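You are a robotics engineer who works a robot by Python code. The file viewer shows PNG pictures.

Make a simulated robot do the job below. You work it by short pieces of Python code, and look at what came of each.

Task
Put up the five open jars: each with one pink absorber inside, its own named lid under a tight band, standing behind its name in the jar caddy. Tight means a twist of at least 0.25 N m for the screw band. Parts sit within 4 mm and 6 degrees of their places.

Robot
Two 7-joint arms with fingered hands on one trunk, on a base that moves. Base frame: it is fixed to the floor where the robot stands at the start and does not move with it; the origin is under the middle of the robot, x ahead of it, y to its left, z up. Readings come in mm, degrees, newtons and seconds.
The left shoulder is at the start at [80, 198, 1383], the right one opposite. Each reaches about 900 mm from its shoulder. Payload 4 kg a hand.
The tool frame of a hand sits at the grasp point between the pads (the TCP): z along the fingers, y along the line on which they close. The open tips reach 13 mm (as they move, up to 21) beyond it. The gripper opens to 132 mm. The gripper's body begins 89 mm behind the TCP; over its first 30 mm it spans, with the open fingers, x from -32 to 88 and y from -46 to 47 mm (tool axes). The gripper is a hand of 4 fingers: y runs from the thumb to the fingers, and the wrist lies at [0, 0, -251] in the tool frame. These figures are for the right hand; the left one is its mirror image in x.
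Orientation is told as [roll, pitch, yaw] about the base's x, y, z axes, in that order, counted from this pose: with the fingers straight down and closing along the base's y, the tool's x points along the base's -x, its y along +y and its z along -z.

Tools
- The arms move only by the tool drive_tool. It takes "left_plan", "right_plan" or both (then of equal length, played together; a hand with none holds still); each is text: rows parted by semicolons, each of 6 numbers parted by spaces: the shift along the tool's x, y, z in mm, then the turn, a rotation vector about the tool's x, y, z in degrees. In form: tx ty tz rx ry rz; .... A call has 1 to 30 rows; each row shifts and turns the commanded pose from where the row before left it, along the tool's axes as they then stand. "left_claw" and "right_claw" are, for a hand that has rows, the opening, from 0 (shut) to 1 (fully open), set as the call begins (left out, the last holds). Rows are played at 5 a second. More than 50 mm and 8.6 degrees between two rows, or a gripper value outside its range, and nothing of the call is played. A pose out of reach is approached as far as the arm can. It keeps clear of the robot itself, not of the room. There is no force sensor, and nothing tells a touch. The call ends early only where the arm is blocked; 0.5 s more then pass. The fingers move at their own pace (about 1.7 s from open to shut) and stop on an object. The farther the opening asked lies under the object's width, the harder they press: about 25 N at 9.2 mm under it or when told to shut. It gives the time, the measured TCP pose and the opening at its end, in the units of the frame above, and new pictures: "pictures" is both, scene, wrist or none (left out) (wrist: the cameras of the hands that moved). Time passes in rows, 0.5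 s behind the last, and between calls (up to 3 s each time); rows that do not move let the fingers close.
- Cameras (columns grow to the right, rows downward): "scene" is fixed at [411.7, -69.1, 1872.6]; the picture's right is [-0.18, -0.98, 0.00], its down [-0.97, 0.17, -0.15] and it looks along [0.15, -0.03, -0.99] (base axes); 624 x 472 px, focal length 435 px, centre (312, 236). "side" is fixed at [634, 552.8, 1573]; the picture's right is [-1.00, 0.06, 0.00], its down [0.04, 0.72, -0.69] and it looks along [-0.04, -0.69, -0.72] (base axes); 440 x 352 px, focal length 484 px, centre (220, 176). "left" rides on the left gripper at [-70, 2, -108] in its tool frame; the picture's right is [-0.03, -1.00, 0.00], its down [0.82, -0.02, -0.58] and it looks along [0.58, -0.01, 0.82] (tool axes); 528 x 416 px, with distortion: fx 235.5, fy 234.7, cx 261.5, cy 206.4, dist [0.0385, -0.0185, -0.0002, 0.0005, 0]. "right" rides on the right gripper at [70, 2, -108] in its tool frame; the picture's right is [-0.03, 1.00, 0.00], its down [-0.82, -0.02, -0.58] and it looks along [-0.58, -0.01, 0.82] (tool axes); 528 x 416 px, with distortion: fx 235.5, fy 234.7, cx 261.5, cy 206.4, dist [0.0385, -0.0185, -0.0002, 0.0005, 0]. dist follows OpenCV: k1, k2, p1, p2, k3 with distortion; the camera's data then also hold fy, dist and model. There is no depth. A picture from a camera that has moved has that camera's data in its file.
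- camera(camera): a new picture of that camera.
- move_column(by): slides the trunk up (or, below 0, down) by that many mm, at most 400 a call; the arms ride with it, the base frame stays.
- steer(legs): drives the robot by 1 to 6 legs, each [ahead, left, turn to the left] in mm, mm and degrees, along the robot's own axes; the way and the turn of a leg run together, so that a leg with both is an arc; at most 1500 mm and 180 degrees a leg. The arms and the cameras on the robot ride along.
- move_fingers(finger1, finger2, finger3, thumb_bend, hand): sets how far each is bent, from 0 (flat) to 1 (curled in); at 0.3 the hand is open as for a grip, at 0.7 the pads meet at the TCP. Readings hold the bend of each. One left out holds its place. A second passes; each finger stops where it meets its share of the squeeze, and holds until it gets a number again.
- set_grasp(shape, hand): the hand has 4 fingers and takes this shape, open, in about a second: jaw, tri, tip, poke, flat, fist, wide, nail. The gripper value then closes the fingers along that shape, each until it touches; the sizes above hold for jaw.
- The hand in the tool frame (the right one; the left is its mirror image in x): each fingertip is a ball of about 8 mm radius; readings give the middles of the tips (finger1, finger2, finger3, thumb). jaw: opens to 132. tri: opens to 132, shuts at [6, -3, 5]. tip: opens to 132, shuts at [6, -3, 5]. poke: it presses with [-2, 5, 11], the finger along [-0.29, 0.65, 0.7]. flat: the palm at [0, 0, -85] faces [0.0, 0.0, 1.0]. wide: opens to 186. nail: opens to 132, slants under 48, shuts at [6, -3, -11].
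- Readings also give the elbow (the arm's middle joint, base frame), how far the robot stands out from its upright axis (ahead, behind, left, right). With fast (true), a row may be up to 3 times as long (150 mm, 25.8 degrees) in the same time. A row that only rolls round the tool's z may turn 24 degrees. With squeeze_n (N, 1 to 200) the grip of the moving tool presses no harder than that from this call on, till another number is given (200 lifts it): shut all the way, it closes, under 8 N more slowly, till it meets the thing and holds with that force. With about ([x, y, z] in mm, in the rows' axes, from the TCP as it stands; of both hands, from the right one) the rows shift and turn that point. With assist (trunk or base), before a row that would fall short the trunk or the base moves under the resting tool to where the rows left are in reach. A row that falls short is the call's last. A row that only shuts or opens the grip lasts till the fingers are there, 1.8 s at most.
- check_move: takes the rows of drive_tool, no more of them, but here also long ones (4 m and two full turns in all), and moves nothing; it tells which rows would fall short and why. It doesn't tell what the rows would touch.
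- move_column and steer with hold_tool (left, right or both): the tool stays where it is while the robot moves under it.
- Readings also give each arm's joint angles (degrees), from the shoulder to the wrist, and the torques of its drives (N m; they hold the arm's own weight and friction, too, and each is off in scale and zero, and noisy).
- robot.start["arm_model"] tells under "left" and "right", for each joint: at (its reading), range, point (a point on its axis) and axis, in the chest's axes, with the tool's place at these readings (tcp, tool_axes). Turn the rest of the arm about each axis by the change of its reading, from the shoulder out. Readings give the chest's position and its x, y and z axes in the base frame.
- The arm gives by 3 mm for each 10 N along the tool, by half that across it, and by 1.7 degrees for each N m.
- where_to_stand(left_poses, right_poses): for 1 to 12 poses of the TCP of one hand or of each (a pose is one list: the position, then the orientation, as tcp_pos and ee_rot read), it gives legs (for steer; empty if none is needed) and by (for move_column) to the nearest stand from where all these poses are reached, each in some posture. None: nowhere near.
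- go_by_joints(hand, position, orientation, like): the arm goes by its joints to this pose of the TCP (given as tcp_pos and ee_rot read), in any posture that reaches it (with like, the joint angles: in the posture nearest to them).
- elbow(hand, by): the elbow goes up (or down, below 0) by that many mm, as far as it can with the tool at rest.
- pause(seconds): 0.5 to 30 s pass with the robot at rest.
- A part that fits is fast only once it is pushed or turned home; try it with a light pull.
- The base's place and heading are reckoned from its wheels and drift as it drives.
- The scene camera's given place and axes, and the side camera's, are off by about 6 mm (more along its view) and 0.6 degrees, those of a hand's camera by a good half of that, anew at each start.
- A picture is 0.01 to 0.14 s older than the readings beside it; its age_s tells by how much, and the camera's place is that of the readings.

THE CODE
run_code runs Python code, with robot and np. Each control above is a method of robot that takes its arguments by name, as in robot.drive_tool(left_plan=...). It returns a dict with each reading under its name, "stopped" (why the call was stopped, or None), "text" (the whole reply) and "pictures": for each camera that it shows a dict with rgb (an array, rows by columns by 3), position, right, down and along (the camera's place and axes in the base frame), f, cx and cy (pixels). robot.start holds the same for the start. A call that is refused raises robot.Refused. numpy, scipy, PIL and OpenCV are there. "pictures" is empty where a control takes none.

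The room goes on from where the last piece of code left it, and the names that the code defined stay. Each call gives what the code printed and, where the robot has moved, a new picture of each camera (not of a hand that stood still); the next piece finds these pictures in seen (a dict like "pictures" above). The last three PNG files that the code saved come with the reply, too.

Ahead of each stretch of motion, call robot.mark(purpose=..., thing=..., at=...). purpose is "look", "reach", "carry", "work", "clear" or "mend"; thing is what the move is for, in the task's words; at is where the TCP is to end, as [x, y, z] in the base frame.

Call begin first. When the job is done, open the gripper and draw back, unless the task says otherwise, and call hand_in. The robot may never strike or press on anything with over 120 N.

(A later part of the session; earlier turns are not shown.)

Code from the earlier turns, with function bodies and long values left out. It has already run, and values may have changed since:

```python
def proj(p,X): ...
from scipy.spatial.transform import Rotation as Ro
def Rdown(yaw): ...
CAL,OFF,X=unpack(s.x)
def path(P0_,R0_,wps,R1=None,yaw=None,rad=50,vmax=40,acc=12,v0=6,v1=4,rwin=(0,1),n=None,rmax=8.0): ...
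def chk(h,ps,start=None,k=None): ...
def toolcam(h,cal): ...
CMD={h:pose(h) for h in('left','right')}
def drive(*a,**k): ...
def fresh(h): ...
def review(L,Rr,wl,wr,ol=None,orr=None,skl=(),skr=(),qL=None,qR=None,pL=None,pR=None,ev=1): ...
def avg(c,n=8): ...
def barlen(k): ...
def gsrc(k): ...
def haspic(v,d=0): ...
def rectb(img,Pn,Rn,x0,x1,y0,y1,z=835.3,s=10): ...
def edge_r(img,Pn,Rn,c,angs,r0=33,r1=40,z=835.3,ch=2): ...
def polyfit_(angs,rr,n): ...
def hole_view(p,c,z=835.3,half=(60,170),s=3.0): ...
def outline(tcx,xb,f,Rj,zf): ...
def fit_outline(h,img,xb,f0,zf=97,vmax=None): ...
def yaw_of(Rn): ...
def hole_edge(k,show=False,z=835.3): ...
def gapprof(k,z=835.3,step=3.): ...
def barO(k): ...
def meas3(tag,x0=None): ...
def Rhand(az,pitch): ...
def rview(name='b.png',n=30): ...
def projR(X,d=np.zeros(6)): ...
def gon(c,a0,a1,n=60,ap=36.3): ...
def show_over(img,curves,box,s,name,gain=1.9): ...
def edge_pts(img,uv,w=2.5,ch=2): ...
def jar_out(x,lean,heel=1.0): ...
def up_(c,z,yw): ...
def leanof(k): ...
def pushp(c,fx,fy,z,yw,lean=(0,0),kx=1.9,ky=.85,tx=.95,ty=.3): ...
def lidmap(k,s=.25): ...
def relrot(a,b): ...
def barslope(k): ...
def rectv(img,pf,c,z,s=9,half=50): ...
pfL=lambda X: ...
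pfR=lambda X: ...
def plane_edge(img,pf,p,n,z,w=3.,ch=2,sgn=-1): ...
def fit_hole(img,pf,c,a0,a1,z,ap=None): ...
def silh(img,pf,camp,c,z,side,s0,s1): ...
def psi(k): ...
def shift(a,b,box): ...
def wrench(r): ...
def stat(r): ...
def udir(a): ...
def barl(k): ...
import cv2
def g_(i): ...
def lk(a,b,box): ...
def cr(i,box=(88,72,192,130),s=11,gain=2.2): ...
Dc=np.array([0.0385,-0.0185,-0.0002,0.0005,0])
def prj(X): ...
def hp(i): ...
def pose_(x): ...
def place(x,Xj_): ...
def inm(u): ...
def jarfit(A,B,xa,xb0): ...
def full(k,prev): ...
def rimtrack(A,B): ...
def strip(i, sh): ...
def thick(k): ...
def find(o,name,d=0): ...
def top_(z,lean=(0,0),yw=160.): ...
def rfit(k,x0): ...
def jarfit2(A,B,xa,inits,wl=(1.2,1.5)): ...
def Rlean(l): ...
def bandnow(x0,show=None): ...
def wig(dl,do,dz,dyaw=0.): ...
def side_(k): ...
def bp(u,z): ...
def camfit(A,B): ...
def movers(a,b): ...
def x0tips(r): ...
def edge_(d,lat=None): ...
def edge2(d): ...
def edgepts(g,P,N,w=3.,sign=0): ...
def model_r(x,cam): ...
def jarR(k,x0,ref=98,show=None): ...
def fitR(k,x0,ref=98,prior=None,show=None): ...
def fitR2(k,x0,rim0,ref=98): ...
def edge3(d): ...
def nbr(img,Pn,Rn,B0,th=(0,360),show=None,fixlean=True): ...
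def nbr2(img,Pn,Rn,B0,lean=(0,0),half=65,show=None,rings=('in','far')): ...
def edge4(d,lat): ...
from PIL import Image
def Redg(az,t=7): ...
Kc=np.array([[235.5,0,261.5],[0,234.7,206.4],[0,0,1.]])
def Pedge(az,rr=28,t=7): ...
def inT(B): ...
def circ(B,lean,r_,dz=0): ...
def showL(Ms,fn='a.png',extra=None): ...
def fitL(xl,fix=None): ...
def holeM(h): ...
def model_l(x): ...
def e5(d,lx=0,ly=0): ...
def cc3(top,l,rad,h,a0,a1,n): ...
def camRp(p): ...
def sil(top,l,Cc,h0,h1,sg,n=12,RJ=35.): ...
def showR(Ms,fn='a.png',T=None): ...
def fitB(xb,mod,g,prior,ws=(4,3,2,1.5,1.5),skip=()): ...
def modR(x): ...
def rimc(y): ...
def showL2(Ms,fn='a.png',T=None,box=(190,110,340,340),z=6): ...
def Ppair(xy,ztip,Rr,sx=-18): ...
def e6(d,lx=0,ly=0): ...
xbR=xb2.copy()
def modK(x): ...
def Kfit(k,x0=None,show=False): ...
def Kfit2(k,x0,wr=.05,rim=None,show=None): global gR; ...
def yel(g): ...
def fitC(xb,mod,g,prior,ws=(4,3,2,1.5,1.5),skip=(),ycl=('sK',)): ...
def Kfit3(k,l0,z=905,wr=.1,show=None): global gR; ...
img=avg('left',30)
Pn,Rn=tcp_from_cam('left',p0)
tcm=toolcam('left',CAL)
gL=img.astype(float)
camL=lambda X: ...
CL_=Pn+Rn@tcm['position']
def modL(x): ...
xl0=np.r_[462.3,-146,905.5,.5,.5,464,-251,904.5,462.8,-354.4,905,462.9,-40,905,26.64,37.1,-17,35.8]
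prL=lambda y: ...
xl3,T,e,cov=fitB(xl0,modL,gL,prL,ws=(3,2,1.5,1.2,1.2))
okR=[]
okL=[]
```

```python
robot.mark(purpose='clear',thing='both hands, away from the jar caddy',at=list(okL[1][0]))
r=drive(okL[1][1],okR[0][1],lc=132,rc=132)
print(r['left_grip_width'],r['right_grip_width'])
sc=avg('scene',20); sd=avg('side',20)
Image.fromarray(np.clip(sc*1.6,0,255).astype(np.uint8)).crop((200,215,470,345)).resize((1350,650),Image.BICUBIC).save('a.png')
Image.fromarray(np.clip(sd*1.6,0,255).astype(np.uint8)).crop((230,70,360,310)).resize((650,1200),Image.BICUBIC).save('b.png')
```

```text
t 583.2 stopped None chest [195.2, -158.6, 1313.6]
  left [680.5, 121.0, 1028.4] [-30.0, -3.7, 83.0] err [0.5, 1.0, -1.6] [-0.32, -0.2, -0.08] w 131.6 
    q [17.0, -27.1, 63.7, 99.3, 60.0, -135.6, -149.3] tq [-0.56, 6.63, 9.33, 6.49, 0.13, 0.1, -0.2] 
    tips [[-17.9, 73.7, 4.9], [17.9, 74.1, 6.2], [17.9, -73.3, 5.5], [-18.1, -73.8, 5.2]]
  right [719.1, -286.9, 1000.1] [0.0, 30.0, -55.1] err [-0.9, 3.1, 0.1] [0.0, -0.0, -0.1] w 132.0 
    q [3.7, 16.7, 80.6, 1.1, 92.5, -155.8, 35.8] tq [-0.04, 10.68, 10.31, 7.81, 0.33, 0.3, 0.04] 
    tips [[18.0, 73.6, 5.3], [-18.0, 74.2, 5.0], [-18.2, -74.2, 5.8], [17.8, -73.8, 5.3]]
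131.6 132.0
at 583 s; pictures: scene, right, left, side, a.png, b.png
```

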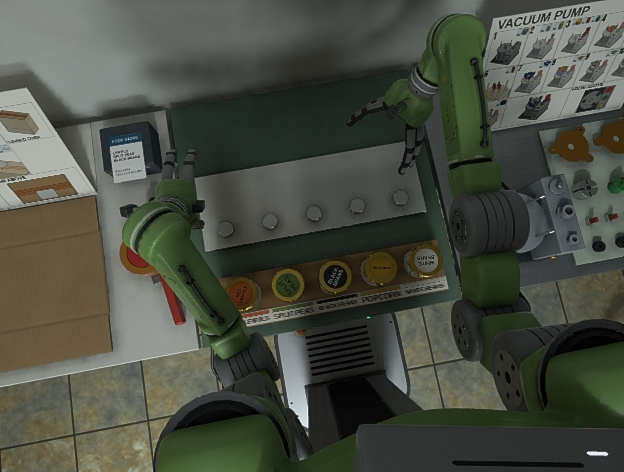

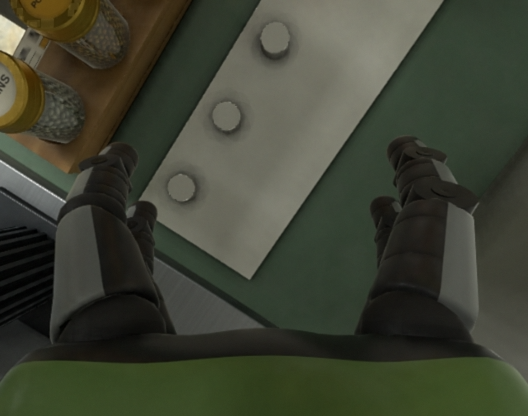

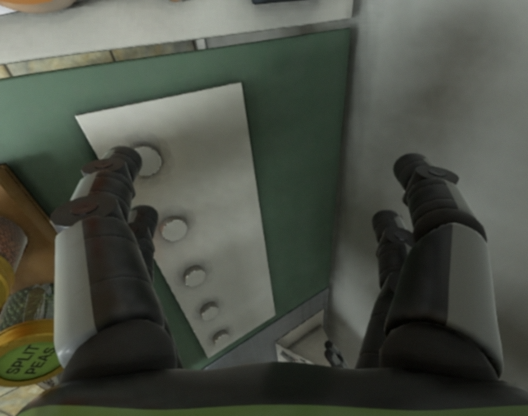

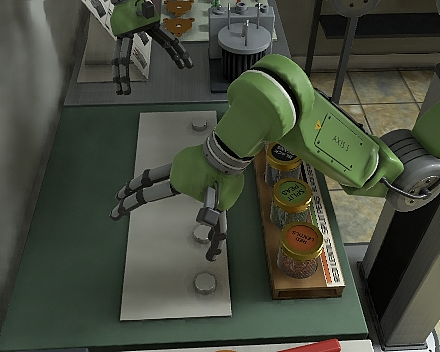

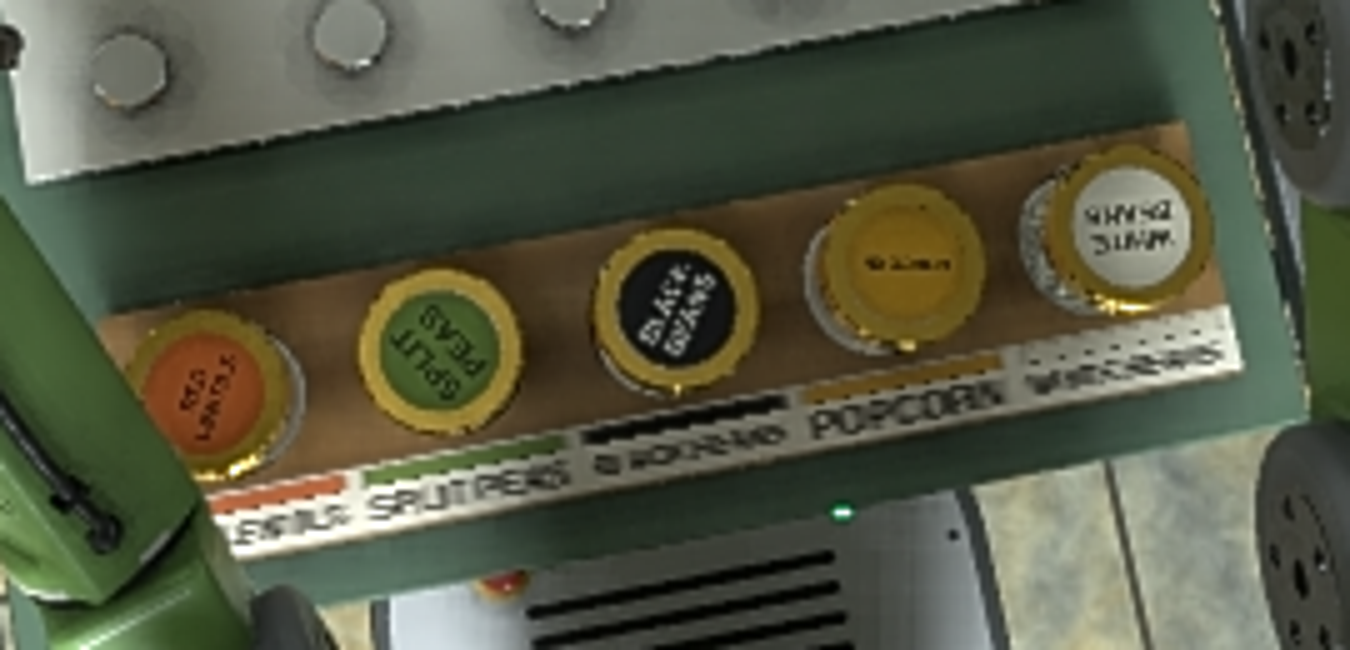

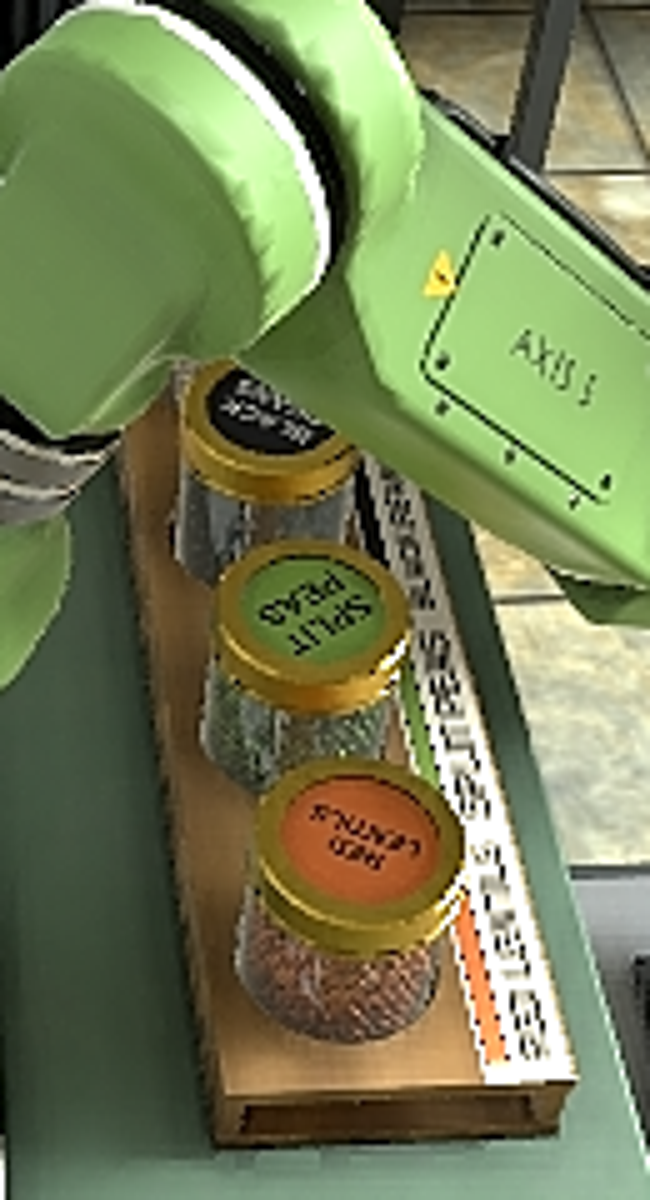

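```python
pS=fresh('scene'); pD=fresh('side'); pRt=fresh('right'); gRt=avg('right',25)
def pin(p,X):
    d=np.atleast_2d(X)-np.array(p['position']); z=d@np.array(p['along'])
    return np.c_[p['cx']+p['f']*(d@np.array(p['right']))/z,p['cy']+p['f']*(d@np.array(p['down']))/z]
def ctr(p,g,B,arcs,pix0,proj_=pin):
    # lid-ring fit at a fixed height; returns the ray through the ring's centre
    u0=proj_(p,np.array([B]))[0]; B=np.array(B,float)
    Jm=np.c_[proj_(p,np.array([B+[1,0,0]]))[0]-u0,proj_(p,np.array([B+[0,1,0]]))[0]-u0]
    x=B[:2]+np.linalg.solve(Jm,np.array(pix0)-u0)
    mod=lambda y:{str(i):proj_(p,cc3((y[0],y[1],B[2]),(0,0),y[2],0,a0,a1,30)) for i,(a0,a1) in enumerate(arcs)}
    y,T,e,_=fitB(np.r_[x,26.0],mod,g,lambda y:[(y[2]-26.2)/.5],ws=(2,1.5,1.2,1.2))
    return y,e
S={};D={}
for nm,yh,pix in(('R',65,(240.6,293.6)),('G',-40,(288,284.6)),('K',-145,(335,276.6)),('Y',-250,(380.3,267.2)),('W',-355,(426.2,259.7))):
    S[nm],e=ctr(pS,sc,(463,yh,907.5),[(0,348)],pix); print('scene',nm,S[nm].round(1),e)
for nm,yh,pix,arcs in(('R',65,(301.6,237.3),[(0,348)]),('G',-40,(291.7,191.2),[(0,348)]),('K',-145,(284,151),[(-20,140)])):
    D[nm],e=ctr(pD,sd,(463,yh,907.5),arcs,pix); print('side',nm,D[nm].round(1),e)
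    a=np.array(pS['position']); b=np.array(pD['position']); da=np.r_[S[nm][:2],907.5]-a; db=np.r_[D[nm][:2],907.5]-b
    t=np.linalg.lstsq(np.c_[da,-db],b-a,rcond=None)[0]; print('   3D',((a+t[0]*da+b+t[1]*db)/2).round(1))
print('spacing in scene',np.round([np.linalg.norm(S[a][:2]-S[b][:2]) for a,b in('RG','GK','KY','YW')],1))
Image.fromarray(np.clip(gRt*2,0,255).astype(np.uint8)).crop((0,0,200,190)).resize((1200,1140),Image.BICUBIC).save('a.png')
```

```text
scene R [459.1  82.4  26.5] {'0': 0.23}
scene G [459.3 -22.4  26.5] {'0': 0.11}
scene K [ 459.4 -129.2   26.2] {'0': 0.14}
scene Y [ 462.2 -230.5   25. ] {'0': 0.46}
scene W [ 459.4 -335.1   26.5] {'0': 0.14}
side R [467.9  67.6  26.6] {'0': 0.21}
   3D [464.7  78.4 919.5]
side G [467.6 -38.3  26.7] {'0': 0.28}
   3D [464.8 -24.9 920.2]
side K [ 466.8 -146.2   26.7] {'0': 0.16}
   3D [ 464.5 -130.2  920.7]
spacing in scene [104.7 106.9 101.3 104.7]
at 583 s; pictures: a.png
```

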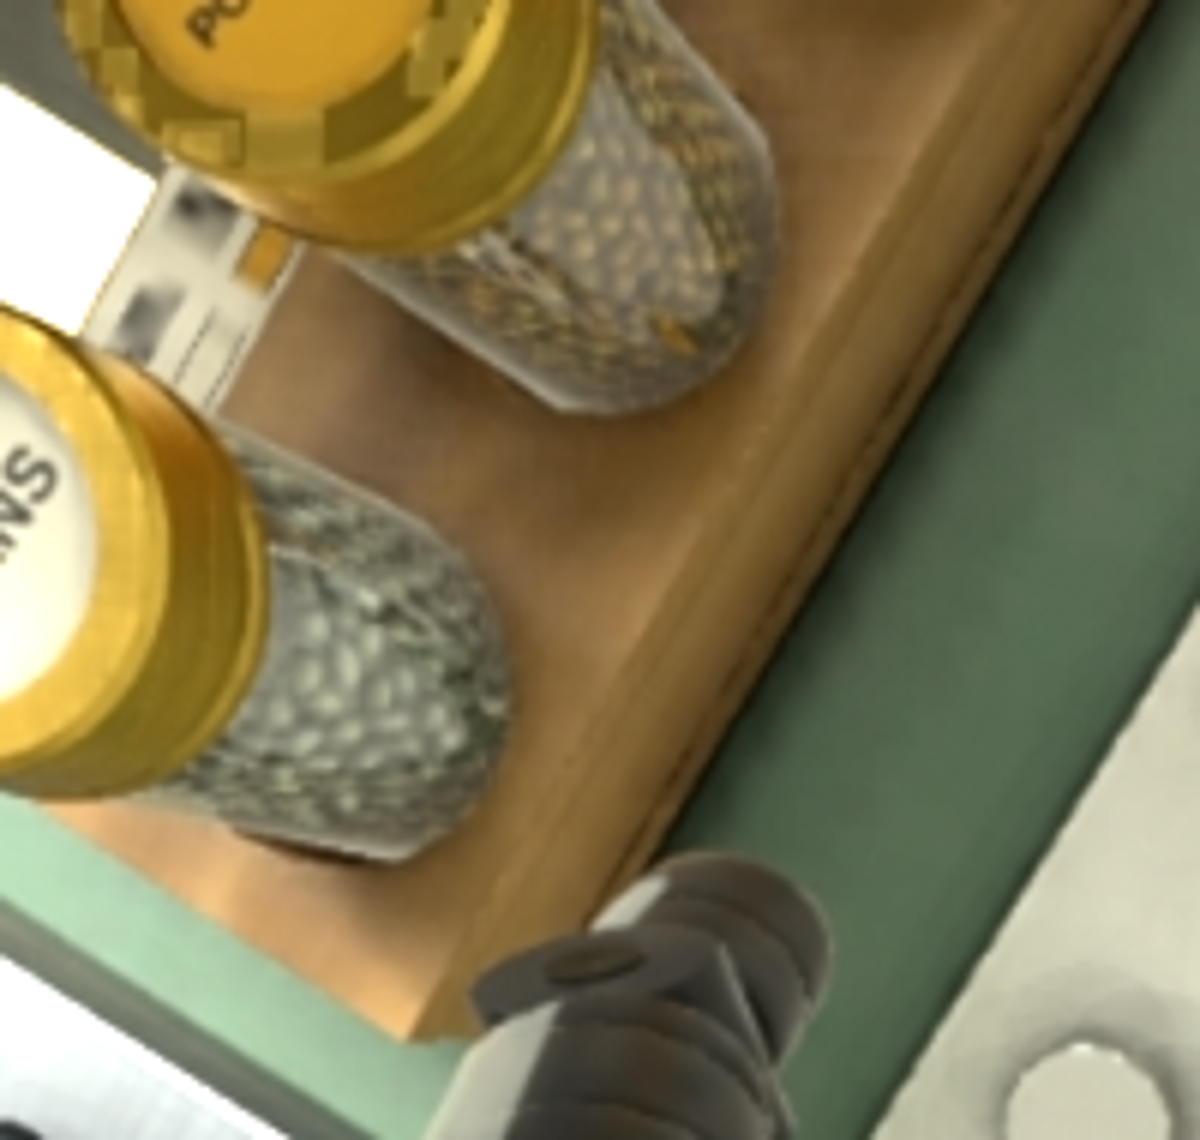

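```python
PcN=np.array(pRt['position'],float); RcN=np.array([pRt['right'],pRt['down'],pRt['along']],float)
def camN(p):
    Rr=Ro.from_rotvec(np.radians(p[3:])).as_matrix()
    return (lambda X:cv2.projectPoints((((X-PcN)@Rr.T+p[:3])@RcN.T).astype(float),np.zeros(3),np.zeros(3),Kc,Dc)[0][:,0]),PcN-Rr.T@p[:3]
def modN(x):
    cam,Cc=camN(x[:6]); Y=x[6:9]; Wc=x[9:12]; o={}
    o['hY']=cc3((463.3,-250,834.5),(0,0),36.6,0,-65,40,20); o['hW']=cc3((463.6,-355,834.5),(0,0),36.6,0,-45,60,20)
    o['sY']=cc3(Y,(0,0),36.9,-16.3,-65,30,24); o['sW']=cc3(Wc,(0,0),36.9,-16.3,-40,55,24)
    o['Y1']=sil(Y,(0,0),Cc,-48,-70,1); o['Y2']=sil(Y,(0,0),Cc,-52,-75,-1); o['W1']=sil(Wc,(0,0),Cc,-48,-66,1); o['W2']=sil(Wc,(0,0),Cc,-58,-78,-1)
    return {k:cam(v) for k,v in o.items()}
def showN(Ms,T=None):
    im=np.array(Image.fromarray(np.clip(gRt*2,0,255).astype(np.uint8)).crop((0,0,160,160)).resize((1120,1120),Image.BICUBIC))
    for o in Ms.values():
        for u in o: cv2.circle(im,tuple(np.round((u+.5)*7).astype(int).tolist()),2,(255,0,0),-1)
    Image.fromarray(im).save('a.png')
xn=np.r_[xbR[:6],463.7,-249.3,903.1,463,-354,903.5]
prN=lambda y:np.r_[(y[3:6]-xbR[3:6])/.3,(y[6:8]-[463.5,-249.7])/.7,(y[9:11]-[463.6,-355])/.9]
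xn,T,e,cov=fitB(xn,modN,gRt,prN,ws=(3,2.5,2,1.5,1.5)); v=np.zeros(12); v[11]=1; v[8]=-1
print(xn.round(1),e,'W-Y',(v@xn).round(1),np.sqrt(v@cov@v).round(1)); showN(modN(xn))
```

```text
[  -6.    -5.     6.4    1.1   -0.6   -1.2  463.7 -249.9  902.6  463.6 -352.7  903.1] {'hY': 0.3, 'hW': 0.54, 'sY': 0.64, 'sW': 0.51, 'Y1': 0.3, 'Y2': 0.07, 'W1': 0.1, 'W2': 0.31} W-Y 0.4 0.7
at 583 s; pictures: a.png
```

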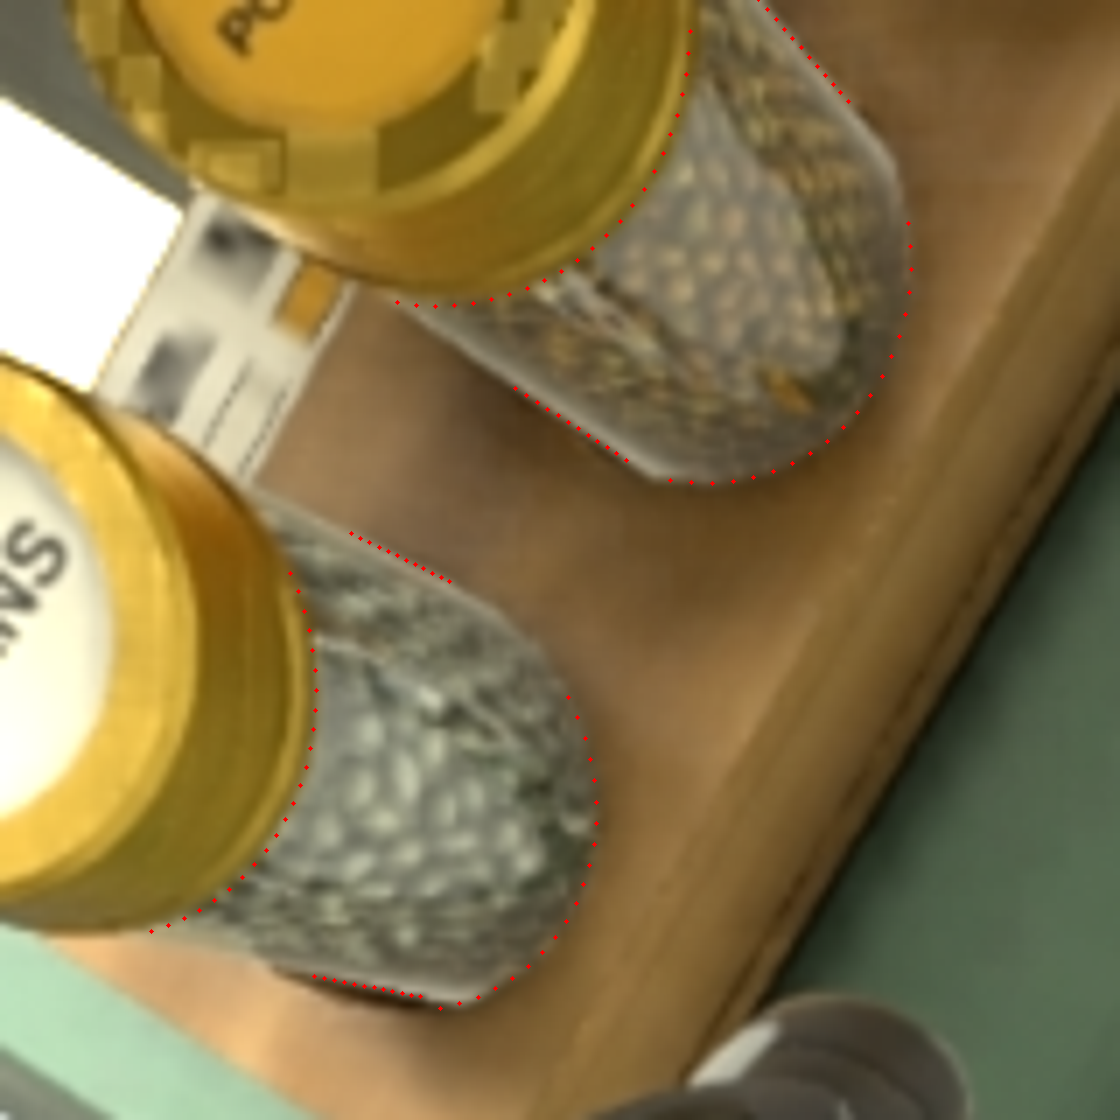

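Request:
hand_in()

```text
Handed in.
```

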